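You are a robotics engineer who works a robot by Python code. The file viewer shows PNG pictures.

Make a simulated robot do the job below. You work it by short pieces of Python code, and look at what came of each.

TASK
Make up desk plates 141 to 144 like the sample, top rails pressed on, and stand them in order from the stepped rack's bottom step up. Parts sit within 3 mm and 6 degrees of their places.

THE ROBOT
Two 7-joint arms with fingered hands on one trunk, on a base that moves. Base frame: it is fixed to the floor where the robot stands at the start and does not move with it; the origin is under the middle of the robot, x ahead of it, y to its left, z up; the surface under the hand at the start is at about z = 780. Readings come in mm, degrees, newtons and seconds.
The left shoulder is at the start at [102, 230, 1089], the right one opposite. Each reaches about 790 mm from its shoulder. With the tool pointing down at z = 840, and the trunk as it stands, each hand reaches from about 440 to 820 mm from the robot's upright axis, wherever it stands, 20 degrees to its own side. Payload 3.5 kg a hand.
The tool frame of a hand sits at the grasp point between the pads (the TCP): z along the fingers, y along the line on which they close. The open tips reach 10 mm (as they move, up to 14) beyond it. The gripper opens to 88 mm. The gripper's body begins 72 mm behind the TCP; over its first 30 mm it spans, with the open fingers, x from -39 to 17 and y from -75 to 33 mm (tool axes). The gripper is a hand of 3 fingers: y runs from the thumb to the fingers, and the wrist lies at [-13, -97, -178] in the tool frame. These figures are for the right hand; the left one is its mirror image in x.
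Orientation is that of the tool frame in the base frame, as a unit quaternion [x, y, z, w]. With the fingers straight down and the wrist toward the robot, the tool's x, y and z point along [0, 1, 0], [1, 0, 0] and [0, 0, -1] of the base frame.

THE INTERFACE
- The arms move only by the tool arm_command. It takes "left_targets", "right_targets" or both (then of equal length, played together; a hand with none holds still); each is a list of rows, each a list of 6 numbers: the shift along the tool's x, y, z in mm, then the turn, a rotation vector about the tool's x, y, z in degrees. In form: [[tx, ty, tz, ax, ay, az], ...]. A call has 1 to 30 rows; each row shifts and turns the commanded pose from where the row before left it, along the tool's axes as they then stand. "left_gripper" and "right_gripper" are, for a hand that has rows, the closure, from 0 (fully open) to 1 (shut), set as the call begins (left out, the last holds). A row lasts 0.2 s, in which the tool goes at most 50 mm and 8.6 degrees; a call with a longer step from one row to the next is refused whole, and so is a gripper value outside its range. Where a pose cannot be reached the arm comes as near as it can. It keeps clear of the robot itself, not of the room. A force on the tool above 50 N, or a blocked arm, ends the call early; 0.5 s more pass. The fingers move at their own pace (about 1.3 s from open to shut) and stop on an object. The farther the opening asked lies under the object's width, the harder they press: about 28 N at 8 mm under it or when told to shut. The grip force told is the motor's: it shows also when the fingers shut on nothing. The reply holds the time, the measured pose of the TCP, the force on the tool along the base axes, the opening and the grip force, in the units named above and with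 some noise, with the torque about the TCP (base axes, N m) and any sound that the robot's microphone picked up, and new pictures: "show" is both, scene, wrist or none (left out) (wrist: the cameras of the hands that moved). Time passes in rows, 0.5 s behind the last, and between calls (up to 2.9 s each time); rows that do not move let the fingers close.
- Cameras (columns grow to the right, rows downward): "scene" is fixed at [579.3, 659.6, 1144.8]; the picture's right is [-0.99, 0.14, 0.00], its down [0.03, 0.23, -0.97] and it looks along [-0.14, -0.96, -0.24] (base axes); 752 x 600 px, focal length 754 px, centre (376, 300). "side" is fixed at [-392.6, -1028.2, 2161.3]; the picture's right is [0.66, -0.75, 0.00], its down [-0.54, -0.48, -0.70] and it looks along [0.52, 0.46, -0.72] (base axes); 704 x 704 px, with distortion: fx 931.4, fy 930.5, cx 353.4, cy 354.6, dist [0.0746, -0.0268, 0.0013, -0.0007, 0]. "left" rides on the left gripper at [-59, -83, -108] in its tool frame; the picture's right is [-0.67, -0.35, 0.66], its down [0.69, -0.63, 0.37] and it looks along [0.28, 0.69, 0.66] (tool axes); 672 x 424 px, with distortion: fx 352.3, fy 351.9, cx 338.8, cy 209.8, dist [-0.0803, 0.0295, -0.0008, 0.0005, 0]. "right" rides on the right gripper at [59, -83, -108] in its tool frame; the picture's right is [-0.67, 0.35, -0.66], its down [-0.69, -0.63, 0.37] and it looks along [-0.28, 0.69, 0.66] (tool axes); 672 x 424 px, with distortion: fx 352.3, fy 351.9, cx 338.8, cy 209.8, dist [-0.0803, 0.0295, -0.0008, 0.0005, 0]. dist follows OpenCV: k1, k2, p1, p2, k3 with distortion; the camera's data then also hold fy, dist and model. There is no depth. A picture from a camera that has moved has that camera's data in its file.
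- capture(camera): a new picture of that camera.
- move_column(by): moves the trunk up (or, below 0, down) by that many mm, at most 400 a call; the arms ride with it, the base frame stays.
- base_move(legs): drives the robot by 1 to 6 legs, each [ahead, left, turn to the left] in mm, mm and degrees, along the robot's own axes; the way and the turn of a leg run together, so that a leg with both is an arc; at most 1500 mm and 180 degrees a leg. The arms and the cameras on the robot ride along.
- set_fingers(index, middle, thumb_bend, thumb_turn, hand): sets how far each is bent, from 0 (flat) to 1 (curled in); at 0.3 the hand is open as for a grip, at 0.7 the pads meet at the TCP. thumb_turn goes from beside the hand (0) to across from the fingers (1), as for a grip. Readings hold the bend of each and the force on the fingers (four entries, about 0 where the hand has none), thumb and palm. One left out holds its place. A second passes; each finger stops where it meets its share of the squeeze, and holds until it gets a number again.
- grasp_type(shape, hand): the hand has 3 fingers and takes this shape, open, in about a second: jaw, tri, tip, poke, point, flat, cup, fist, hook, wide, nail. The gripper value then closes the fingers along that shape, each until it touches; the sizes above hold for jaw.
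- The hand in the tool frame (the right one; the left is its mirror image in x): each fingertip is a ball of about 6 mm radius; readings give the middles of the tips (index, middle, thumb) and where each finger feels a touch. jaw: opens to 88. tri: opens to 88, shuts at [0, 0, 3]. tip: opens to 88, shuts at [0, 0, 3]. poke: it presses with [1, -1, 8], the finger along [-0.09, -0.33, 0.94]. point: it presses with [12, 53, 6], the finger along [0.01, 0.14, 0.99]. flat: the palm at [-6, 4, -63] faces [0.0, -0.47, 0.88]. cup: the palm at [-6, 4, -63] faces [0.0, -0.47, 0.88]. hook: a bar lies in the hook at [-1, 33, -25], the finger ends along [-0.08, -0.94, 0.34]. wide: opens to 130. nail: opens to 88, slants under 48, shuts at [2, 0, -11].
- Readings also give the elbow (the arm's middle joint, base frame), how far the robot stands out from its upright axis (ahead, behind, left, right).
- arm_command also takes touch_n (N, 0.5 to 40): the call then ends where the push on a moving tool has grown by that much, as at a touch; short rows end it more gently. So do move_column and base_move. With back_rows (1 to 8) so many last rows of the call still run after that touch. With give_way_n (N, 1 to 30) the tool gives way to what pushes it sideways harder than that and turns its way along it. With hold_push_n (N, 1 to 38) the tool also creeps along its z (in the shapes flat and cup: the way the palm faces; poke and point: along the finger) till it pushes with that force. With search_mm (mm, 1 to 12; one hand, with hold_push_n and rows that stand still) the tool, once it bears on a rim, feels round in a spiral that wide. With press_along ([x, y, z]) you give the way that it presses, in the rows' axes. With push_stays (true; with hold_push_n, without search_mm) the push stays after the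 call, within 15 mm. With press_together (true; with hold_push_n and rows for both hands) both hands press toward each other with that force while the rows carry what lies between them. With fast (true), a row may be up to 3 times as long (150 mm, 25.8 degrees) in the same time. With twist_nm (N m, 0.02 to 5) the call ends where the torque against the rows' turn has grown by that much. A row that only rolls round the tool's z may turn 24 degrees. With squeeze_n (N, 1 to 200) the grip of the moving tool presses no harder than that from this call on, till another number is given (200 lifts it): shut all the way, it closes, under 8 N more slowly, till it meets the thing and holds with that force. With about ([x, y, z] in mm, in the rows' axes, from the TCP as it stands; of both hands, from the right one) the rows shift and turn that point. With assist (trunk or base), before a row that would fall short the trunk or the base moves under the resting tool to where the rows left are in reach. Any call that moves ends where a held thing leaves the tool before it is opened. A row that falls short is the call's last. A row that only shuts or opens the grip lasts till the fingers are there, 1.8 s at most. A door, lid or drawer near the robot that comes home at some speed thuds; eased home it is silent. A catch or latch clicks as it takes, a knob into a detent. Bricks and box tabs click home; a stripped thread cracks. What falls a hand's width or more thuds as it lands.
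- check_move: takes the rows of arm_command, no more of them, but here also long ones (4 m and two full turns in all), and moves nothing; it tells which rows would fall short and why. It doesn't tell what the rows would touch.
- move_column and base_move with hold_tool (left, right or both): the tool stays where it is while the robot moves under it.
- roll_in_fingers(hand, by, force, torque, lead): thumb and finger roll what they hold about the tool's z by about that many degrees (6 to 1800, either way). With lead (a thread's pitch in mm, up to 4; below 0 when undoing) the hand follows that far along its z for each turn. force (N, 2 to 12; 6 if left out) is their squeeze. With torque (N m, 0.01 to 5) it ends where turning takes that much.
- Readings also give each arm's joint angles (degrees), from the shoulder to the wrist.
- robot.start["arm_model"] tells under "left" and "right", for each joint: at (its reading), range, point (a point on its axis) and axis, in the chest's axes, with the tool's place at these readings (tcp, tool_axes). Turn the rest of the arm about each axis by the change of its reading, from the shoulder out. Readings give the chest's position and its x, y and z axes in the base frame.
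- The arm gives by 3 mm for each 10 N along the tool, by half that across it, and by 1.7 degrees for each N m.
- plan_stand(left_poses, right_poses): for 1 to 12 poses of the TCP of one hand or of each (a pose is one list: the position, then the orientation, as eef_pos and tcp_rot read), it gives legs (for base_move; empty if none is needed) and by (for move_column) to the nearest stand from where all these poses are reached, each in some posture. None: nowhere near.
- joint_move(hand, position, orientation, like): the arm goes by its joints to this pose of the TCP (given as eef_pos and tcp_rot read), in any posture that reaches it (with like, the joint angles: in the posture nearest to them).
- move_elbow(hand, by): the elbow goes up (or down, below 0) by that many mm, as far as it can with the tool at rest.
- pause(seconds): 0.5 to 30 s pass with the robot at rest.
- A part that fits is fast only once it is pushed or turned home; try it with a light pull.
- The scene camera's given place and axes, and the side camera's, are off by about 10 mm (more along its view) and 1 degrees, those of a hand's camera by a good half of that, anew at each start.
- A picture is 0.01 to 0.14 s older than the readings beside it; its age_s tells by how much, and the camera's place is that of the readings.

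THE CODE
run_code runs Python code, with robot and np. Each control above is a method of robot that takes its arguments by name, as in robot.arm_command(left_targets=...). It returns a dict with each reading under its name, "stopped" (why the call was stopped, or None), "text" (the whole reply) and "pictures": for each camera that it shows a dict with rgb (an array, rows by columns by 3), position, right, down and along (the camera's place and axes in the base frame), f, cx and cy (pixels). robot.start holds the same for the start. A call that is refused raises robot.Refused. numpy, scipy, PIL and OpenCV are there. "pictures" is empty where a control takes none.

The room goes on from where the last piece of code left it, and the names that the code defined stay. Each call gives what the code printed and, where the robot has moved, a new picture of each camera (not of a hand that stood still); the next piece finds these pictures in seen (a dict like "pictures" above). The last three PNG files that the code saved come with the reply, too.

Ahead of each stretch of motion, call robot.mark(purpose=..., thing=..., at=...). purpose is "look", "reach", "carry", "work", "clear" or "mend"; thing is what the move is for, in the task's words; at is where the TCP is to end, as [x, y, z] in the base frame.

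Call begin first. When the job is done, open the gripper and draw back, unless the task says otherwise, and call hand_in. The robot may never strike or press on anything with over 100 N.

Request:
begin()

```text
The code runs in /workdir/runs/start0.
clock: 0.0
left_eef_pos: [467.9, -0.4, 1179.4]
left_tcp_rot: [0.707, 0.707, 0.0, -0.001]
left_force: [0.6, 0.2, -1.0]
left_wrist_torque: [0.02, 0.02, -0.05]
left_finger_gap: 87.6
left_grip_force: 0.2
left_shape: jaw
left_bend: [0.3, 0.3, 0.3, 0.97]
left_finger forces: [0.0, 0.1, 0.1, 0.1, 0.1, 0.0]
left_fingertips: [[-4.9, 48.9, 1.7], [9.4, 50.4, 3.0], [0.6, -49.9, 0.6]]
left_joint angles: [144.1, 48.4, -78.1, 95.9, 134.7, -113.6, 116.6]
left_elbow: [312.3, 288.9, 1297.4]
right_eef_pos: [370.6, -436.3, 1049.3]
right_tcp_rot: [0.707, 0.707, -0.001, -0.001]
right_force: [-0.1, 0.7, 1.1]
right_wrist_torque: [-0.02, -0.02, 0.02]
right_finger_gap: 87.2
right_grip_force: 0.1
right_shape: jaw
right_bend: [0.3, 0.3, 0.3, 0.97]
right_finger forces: [0.0, 0.0, 0.0, 0.1, 0.0, 0.1]
right_fingertips: [[4.1, 49.2, 2.1], [-8.8, 49.4, 3.0], [-0.2, -49.9, 0.5]]
right_joint angles: [-33.1, 85.9, 79.6, 122.9, 126.8, -100.7, 55.5]
right_elbow: [36.6, -538.4, 1090.2]
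trunk travel left (down, up): [-150.0, 305.0]
robot x, y, heading: [-0.7, 1.0, -0.2]
stands out: [532.0, 234.0, 343.0, 607.0]
chest position: [45.9, -1.8, 1068.0]
chest axes: [[0.9696, 0.0004, -0.2445], [0.0, 1.0, 0.0015], [0.2445, -0.0015, 0.9696]]
at 0 s; pictures: scene, right, left, side
```

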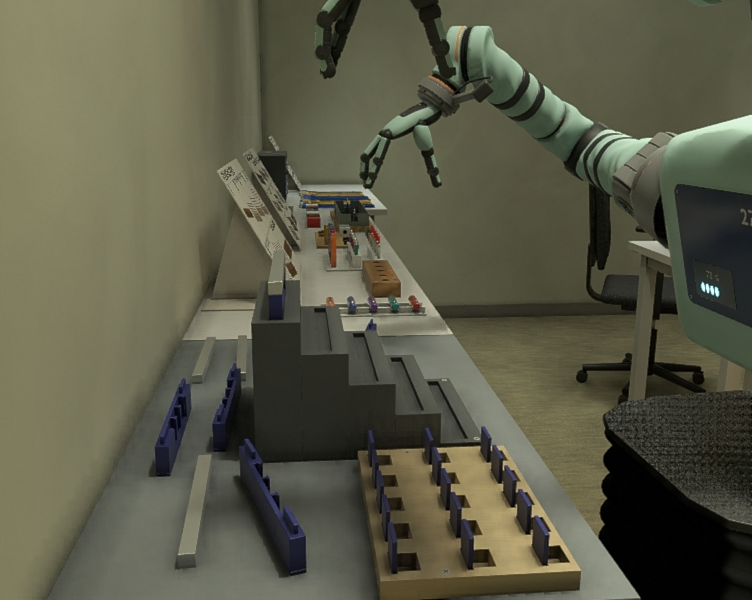

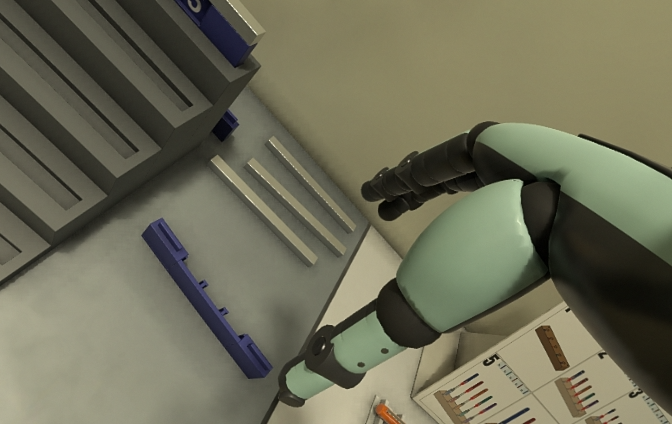

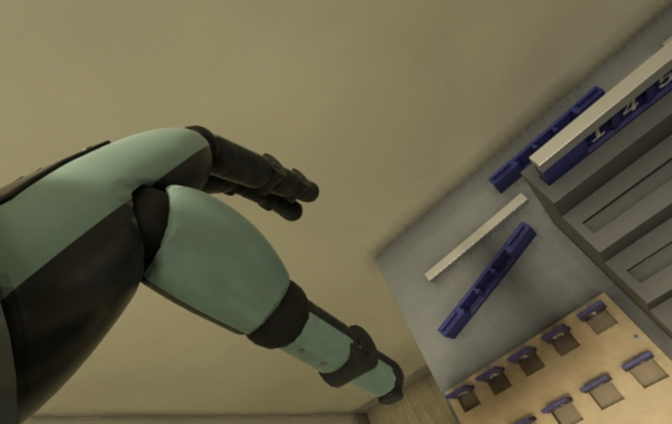

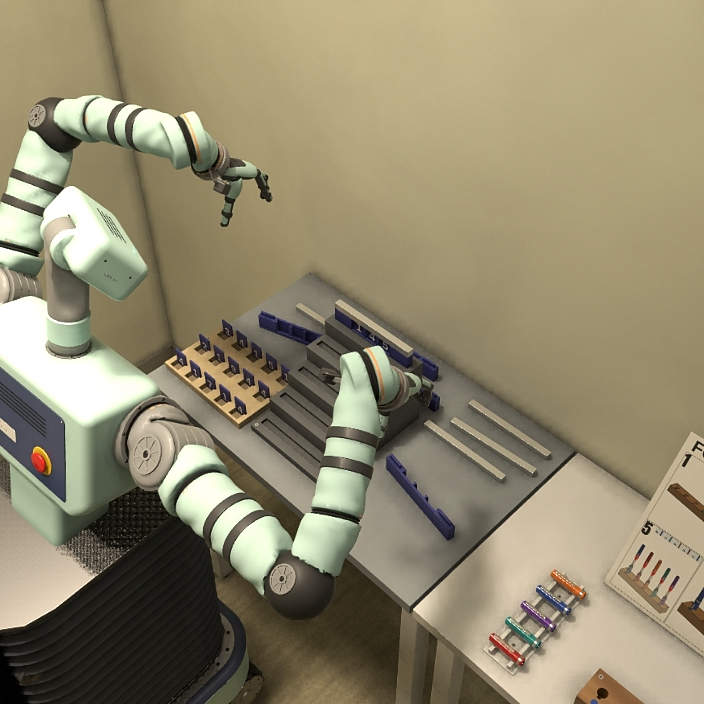

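```python
import os
from PIL import Image
print(os.getcwd(), os.listdir('.'))
print(robot.start.keys())
P=robot.start['pictures']
for k,v in P.items():
    print(k,{a:(b if a!='rgb' else b.shape) for a,b in v.items()})
def crop(p,box,s,name):
    im=Image.fromarray(p['rgb'] if isinstance(p,dict) else p).crop(box)
    im=im.resize((int(im.width*s),int(im.height*s)),Image.LANCZOS); im.save(name)
crop(P['side'],(150,260,430,480),4,'a.png')
crop(P['scene'],(130,230,600,600),2.5,'b.png')
crop(P['left'],(400,60,672,424),3,'c.png')
print(robot.start['arm_model'])
```

```text
/workdir/runs/start0 ['now.json', '.link', '.new', '.mark', '.shown', 'printed.txt', 'pics']
dict_keys(['stopped', 'text', 'clock', 'left_eef_pos', 'left_tcp_rot', 'left_force', 'left_wrist_torque', 'left_finger_gap', 'left_grip_force', 'left_shape', 'left_bend', 'left_finger forces', 'left_fingertips', 'left_joint angles', 'left_elbow', 'right_eef_pos', 'right_tcp_rot', 'right_force', 'right_wrist_torque', 'right_finger_gap', 'right_grip_force', 'right_shape', 'right_bend', 'right_finger forces', 'right_fingertips', 'right_joint angles', 'right_elbow', 'trunk travel left (down, up)', 'robot x, y, heading', 'stands out', 'chest position', 'chest axes', 'pictures', 'arm_model'])
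scene {'position': array([ 579.3,  659.6, 1144.8]), 'right': array([-0.9896,  0.1439,  0.    ]), 'down': array([ 0.0339,  0.233 , -0.9719]), 'along': array([-0.1398, -0.9618, -0.2354]), 'f': 754.3, 'cx': 376.0, 'cy': 300.0, 'age_s': 0.05, 'rgb': (600, 752, 3)}
right {'position': array([ 288.4, -377.8, 1157.2]), 'right': array([ 0.3502, -0.6698,  0.6547]), 'down': array([-0.6298, -0.6857, -0.3647]), 'along': array([ 0.6933, -0.2846, -0.662 ]), 'f': 352.3, 'cx': 338.8, 'cy': 209.8, 'fy': 351.9, 'dist': array([-0.0803,  0.0295, -0.0008,  0.0005,  0.    ]), 'model': 'radial', 'age_s': 0.053, 'rgb': (424, 672, 3)}
left {'position': array([ 383.9,  -61.2, 1288.1]), 'right': array([-0.349 , -0.6696, -0.6557]), 'down': array([-0.63  ,  0.6856, -0.3648]), 'along': array([ 0.6938,  0.2857, -0.6611]), 'f': 352.3, 'cx': 338.8, 'cy': 209.8, 'fy': 351.9, 'dist': array([-0.0803,  0.0295, -0.0008,  0.0005,  0.    ]), 'model': 'radial', 'age_s': 0.043, 'rgb': (424, 672, 3)}
side {'position': array([ -392.6, -1028.2,  2161.3]), 'right': array([ 0.6625, -0.749 ,  0.    ]), 'down': array([-0.5378, -0.4757, -0.6961]), 'along': array([ 0.5214,  0.4612, -0.718 ]), 'f': 931.4, 'cx': 353.4, 'cy': 354.6, 'fy': 930.5, 'dist': array([ 0.0746, -0.0268,  0.0013, -0.0007,  0.    ]), 'model': 'radial', 'age_s': 0.044, 'rgb': (704, 704, 3)}
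{'left': {'at': [144.09, 48.44, -78.09, 95.87, 134.69, -113.55, 116.62], 'range': [[-66.0, 170.0], [-23.0, 147.0], [-147.0, 147.0], [2.0, 144.0], [-164.0, 164.0], [-164.0, 164.0], [-172.0, 172.0]], 'point': [[36.8, 174.6, 0.4], [48.4, 231.4, 34.8], [93.5, 257.8, 108.5], [202.5, 291.8, 288.0], [224.3, 207.6, 328.5], [239.5, 16.9, 363.2], [282.4, 16.9, 328.8]], 'axis': [[0.0005, -0.9558, -0.2941], [-0.8116, -0.1722, 0.5583], [-0.4992, -0.2921, -0.8158], [0.8567, -0.0257, -0.5151], [-0.0778, 0.9809, -0.1783], [-0.8745, 0.3875, -0.2916], [-0.78, 0.0015, 0.6258]], 'slides': [False, False, False, False, False, False, False], 'tcp': [377.1, 3.9, 214.7], 'tool_axes': [[0.0002, 1.0, -0.0021], [0.9692, 0.0004, 0.2463], [0.2463, -0.0021, -0.9692]]}, 'right': {'at': [-33.1, 85.91, 79.57, 122.93, 126.83, -100.66, 55.54], 'range': [[-66.0, 170.0], [-23.0, 147.0], [-147.0, 147.0], [2.0, 144.0], [-164.0, 164.0], [-164.0, 164.0], [-172.0, 172.0]], 'point': [[36.7, -171.4, 0.9], [25.8, -237.8, 4.1], [7.8, -326.3, 2.8], [-15.2, -537.0, 21.3], [49.9, -525.2, 90.7], [177.0, -444.9, 214.0], [219.8, -445.0, 179.6]], 'axis': [[-0.0012, -0.9549, 0.2969], [-0.8392, 0.1625, 0.519], [-0.1985, -0.98, -0.0142], [-0.7336, 0.139, 0.6652], [0.6534, 0.4131, 0.6343], [0.837, -0.4893, 0.2449], [0.7797, -0.0019, -0.6262]], 'slides': [False, False, False, False, False, False, False], 'tcp': [314.6, -432.7, 65.4], 'tool_axes': [[0.0, 1.0, -0.003], [0.9693, 0.0007, 0.2458], [0.2458, -0.0029, -0.9693]]}}
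at 0 s; pictures: a.png, b.png, c.png
```

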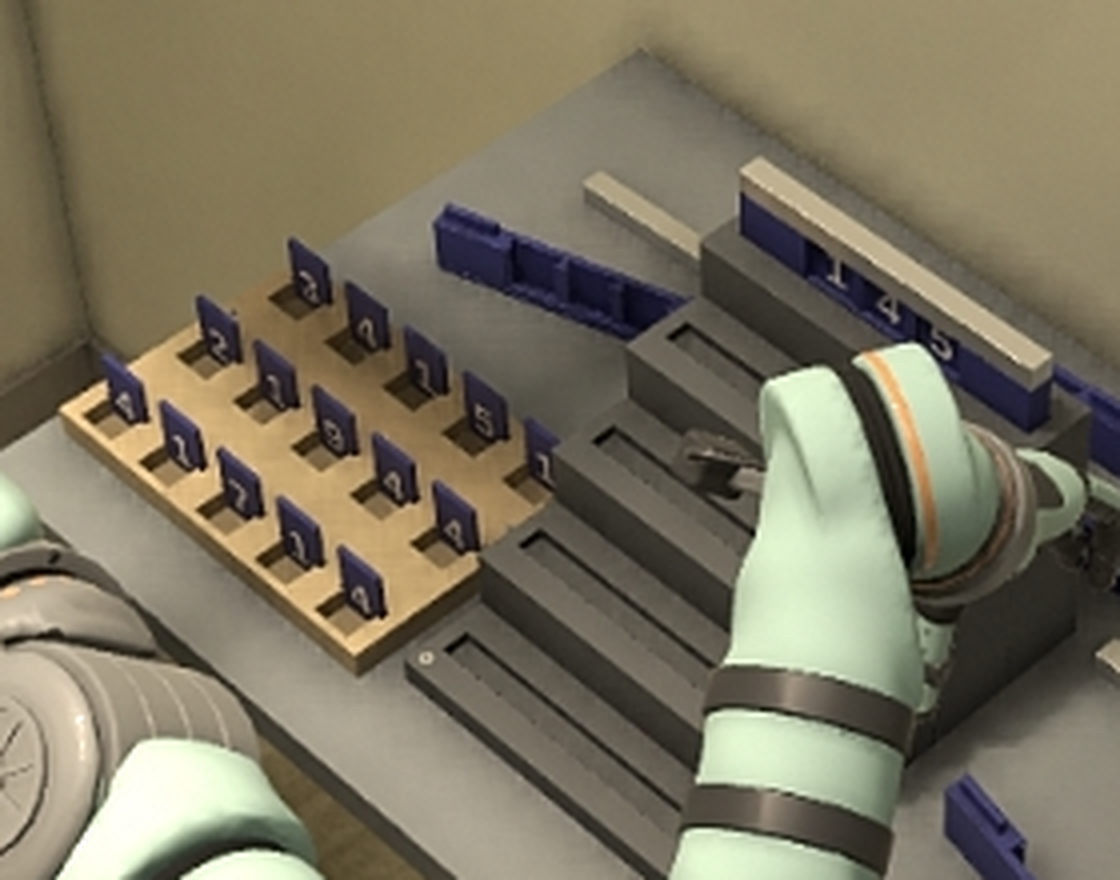

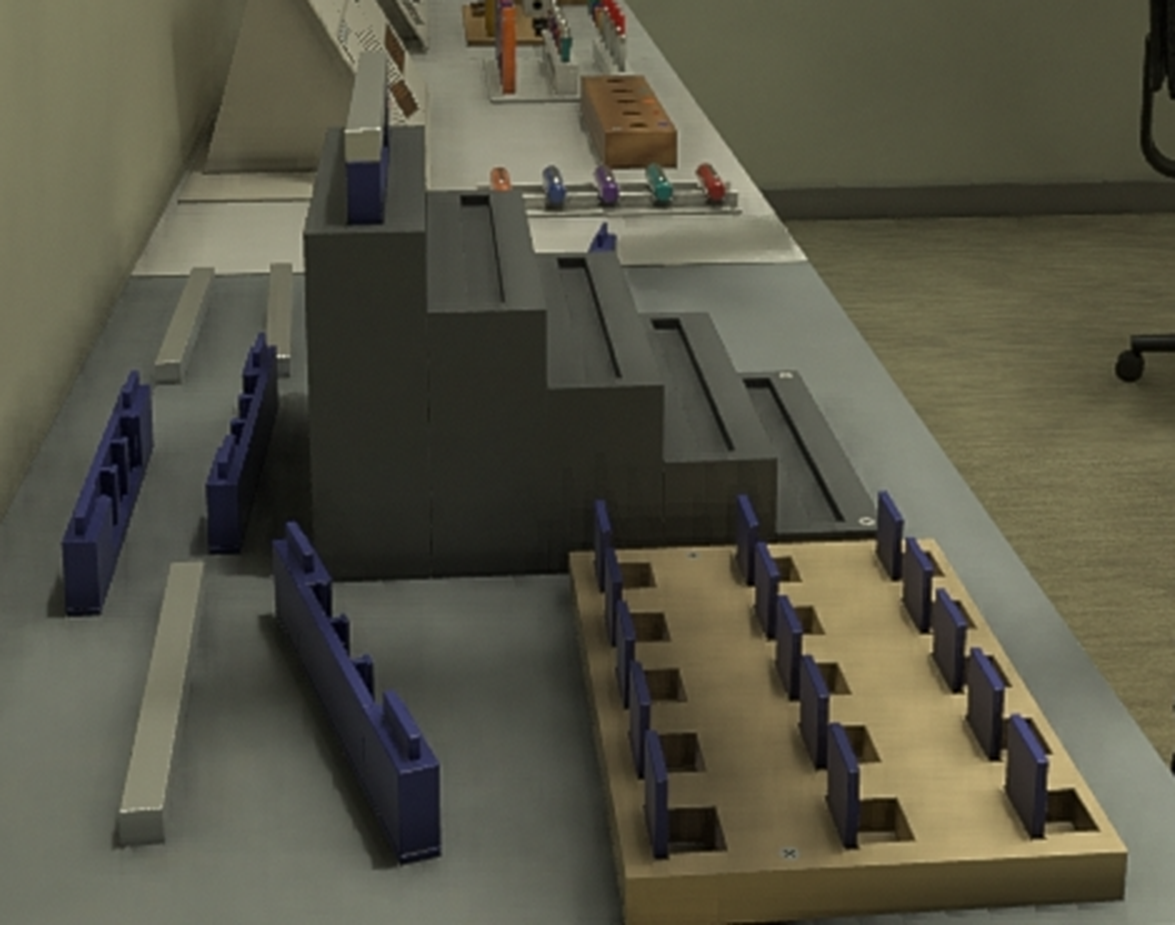

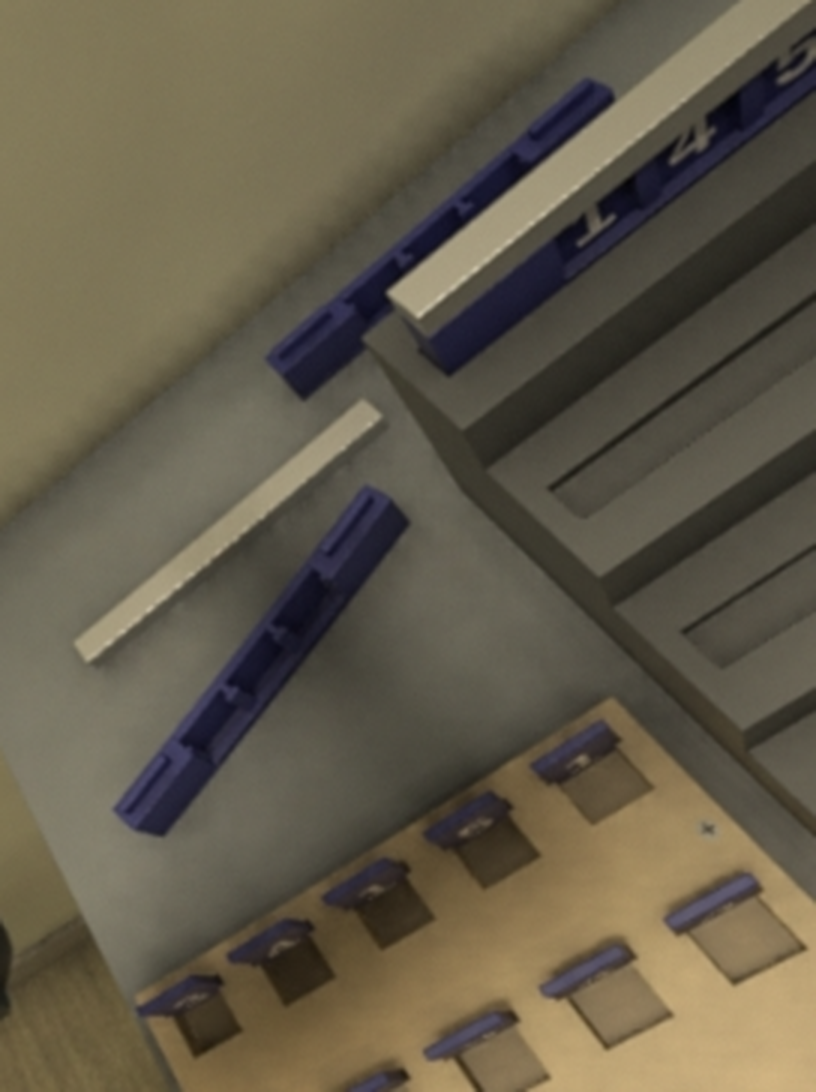

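```python
import cv2, pickle
def cap(cam,n=6):
    ps=[robot.capture(camera=cam) for i in range(n)]
    p=dict(ps[-1]['pictures'][cam]); p['rgb']=np.mean([q['pictures'][cam]['rgb'].astype(float) for q in ps],0)
    return p,ps[-1]
S0={}
for c in ['scene','side','left','right']:
    S0[c],r=cap(c,8)
print(r['text'])
def crop(p,box,s,name,gain=1.0,gam=1.0,grid=0):
    a=p['rgb'] if isinstance(p,dict) else p
    a=np.asarray(a,np.float32)[box[1]:box[3],box[0]:box[2]]
    a=cv2.resize(a,None,fx=s,fy=s,interpolation=cv2.INTER_CUBIC)
    a=np.clip(255*(np.clip(a*gain,0,255)/255)**gam,0,255).astype(np.uint8).copy()
    if grid:
        for u in range(-(-box[0]//grid)*grid,box[2],grid):
            x=int((u-box[0]+.5)*s); cv2.line(a,(x,0),(x,8),(255,255,0),1); cv2.putText(a,str(u),(x+2,20),0,0.4,(255,255,0),1)
        for v in range(-(-box[1]//grid)*grid,box[3],grid):
            y=int((v-box[1]+.5)*s); cv2.line(a,(0,y),(8,y),(255,255,0),1); cv2.putText(a,str(v),(10,y+4),0,0.4,(255,255,0),1)
    if name: Image.fromarray(a).save(name)
    return a
crop(S0['scene'],(140,350,320,590),5,'a.png',1.3,0.7,20)
crop(S0['right'],(120,90,380,400),4,'b.png',1.3,0.7,20)
crop(S0['left'],(420,180,560,350),7,'c.png',1.3,0.7,20)
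```

```text
taken
at 0 s; pictures: a.png, b.png, c.png
```

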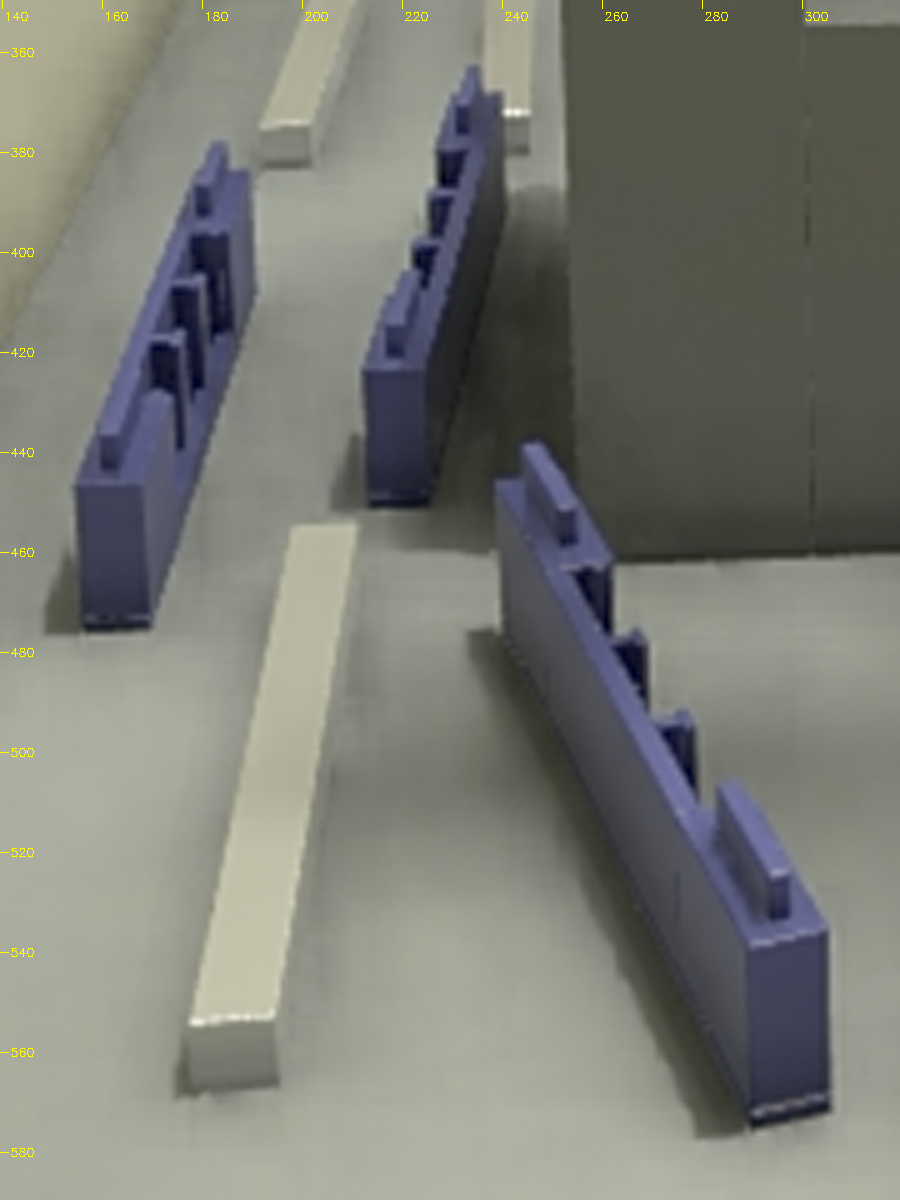

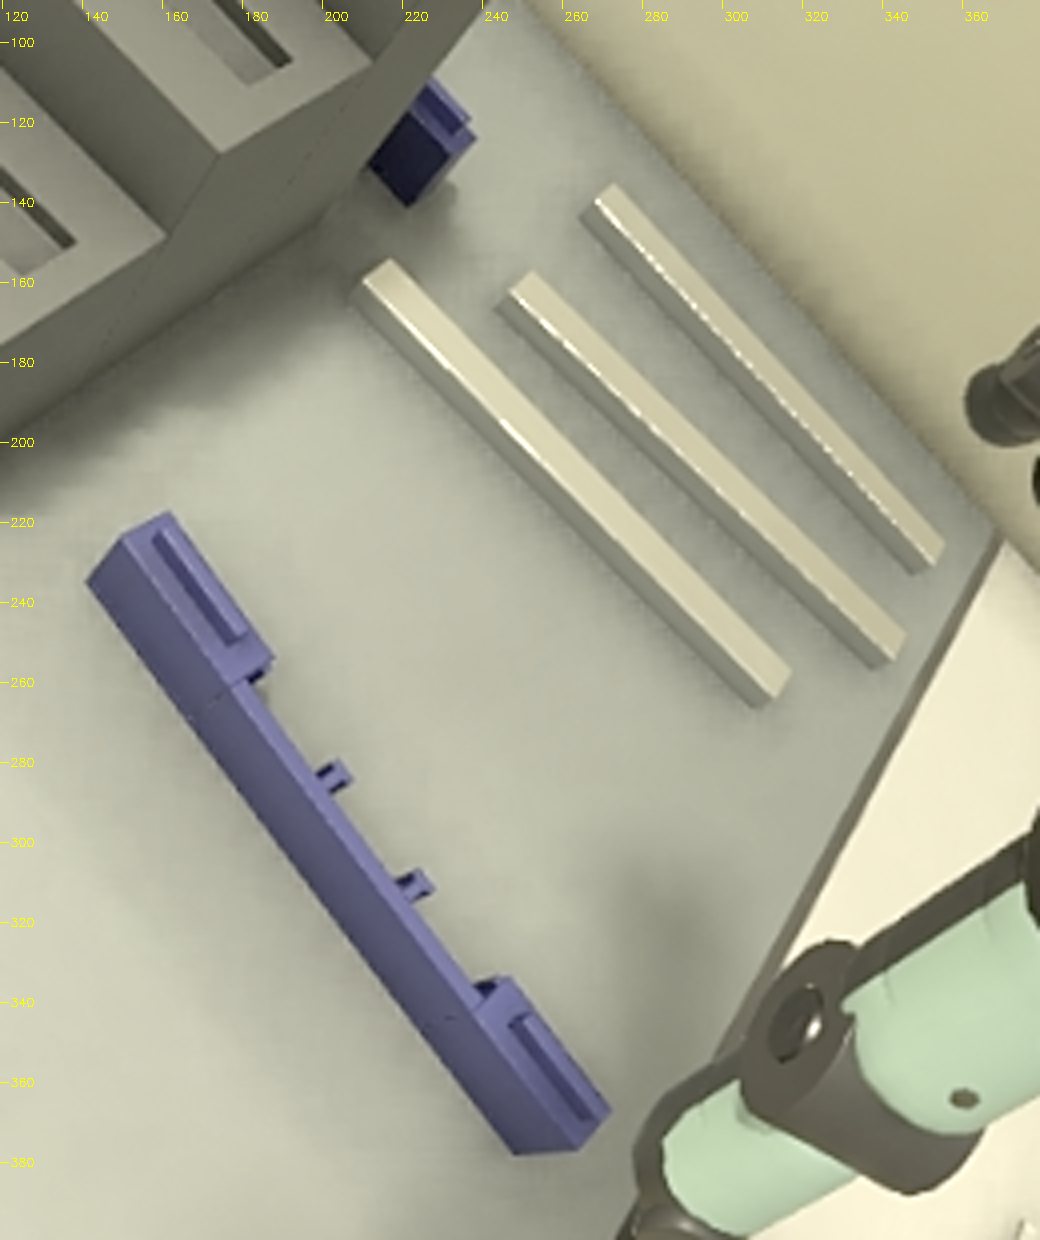

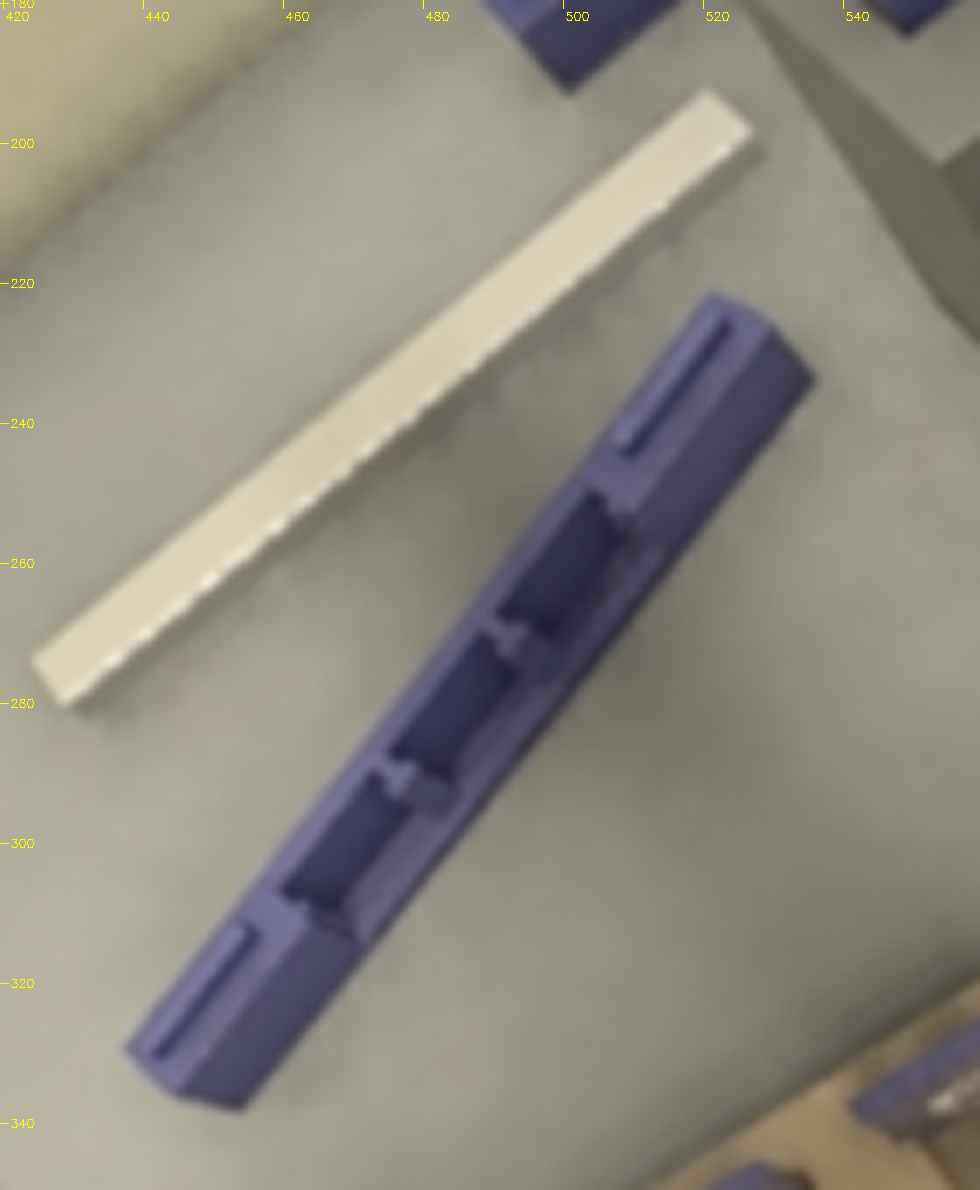

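```python
crop(S0['scene'],(235,240,495,480),4,'a.png',1.5,0.7,20)
crop(S0['scene'],(345,415,595,600),5,'b.png',1.3,0.7,20)
crop(S0['side'],(150,290,350,450),6,'c.png',1.3,0.7,20)
```

```text
at 0 s; pictures: a.png, b.png, c.png
```

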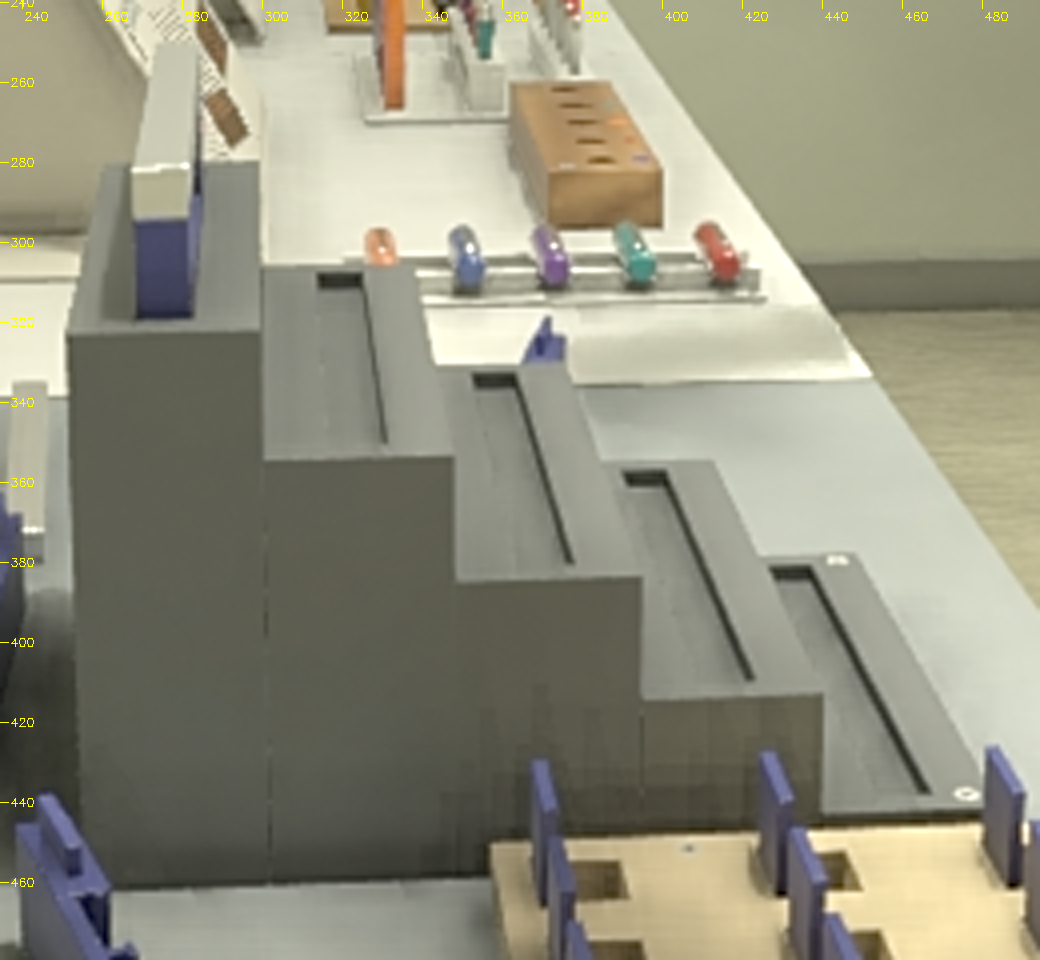

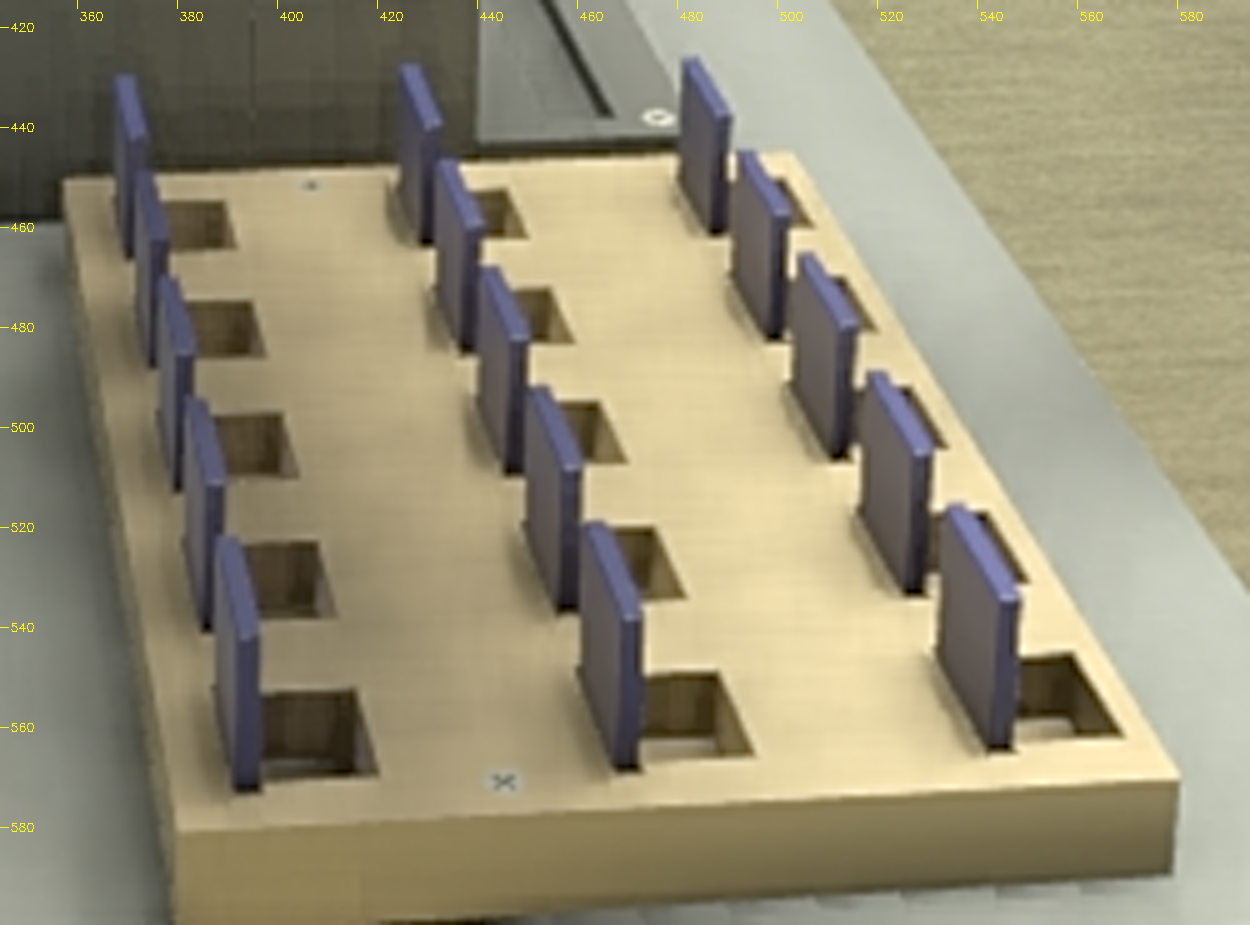

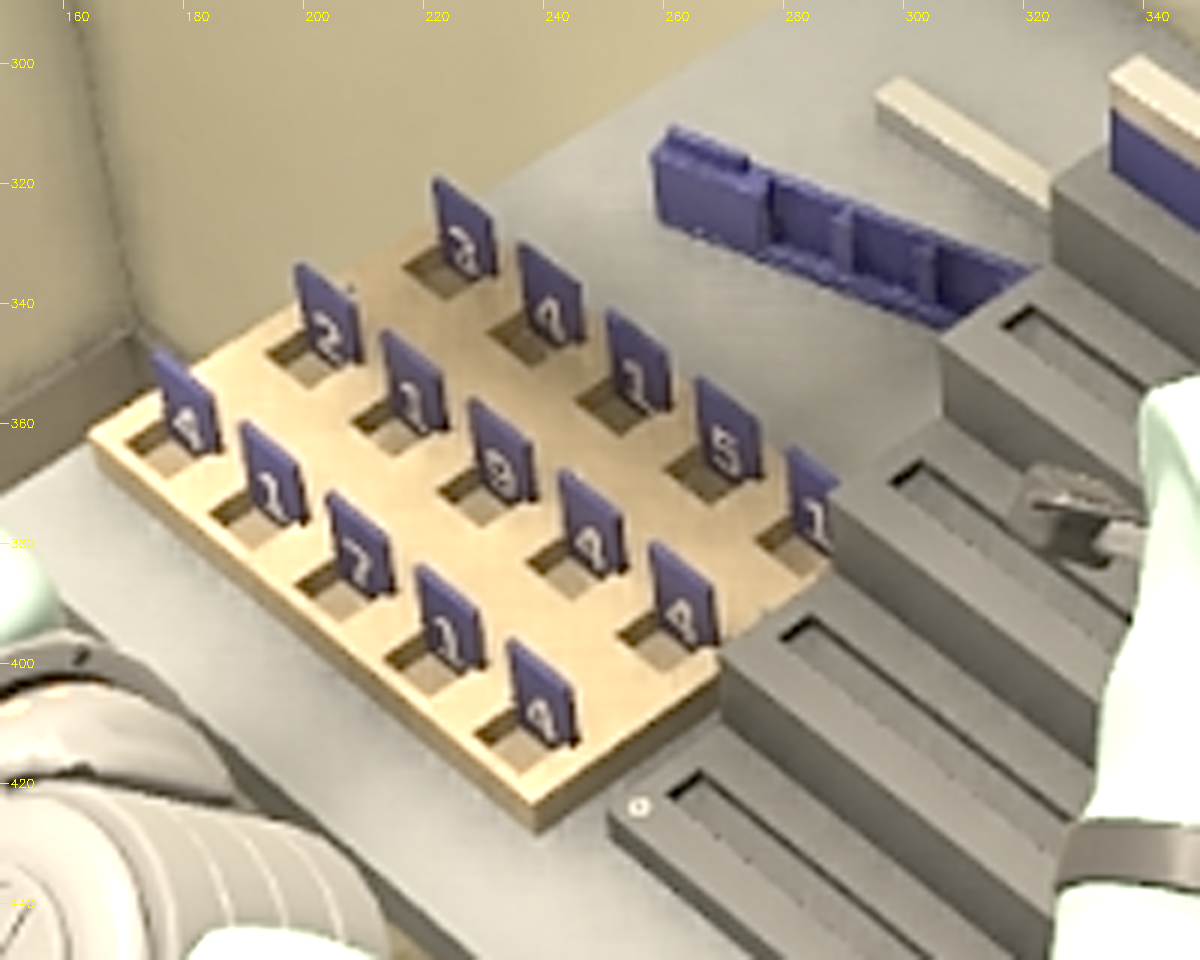

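```python
crop(S0['left'],(470,20,672,424),3.5,'a.png',1.3,0.7,20)
crop(S0['right'],(0,0,290,300),4,'b.png',1.3,0.7,20)
crop(S0['side'],(320,280,590,620),4,'c.png',1.3,0.7,20)
```

```text
at 0 s; pictures: a.png, b.png, c.png
```

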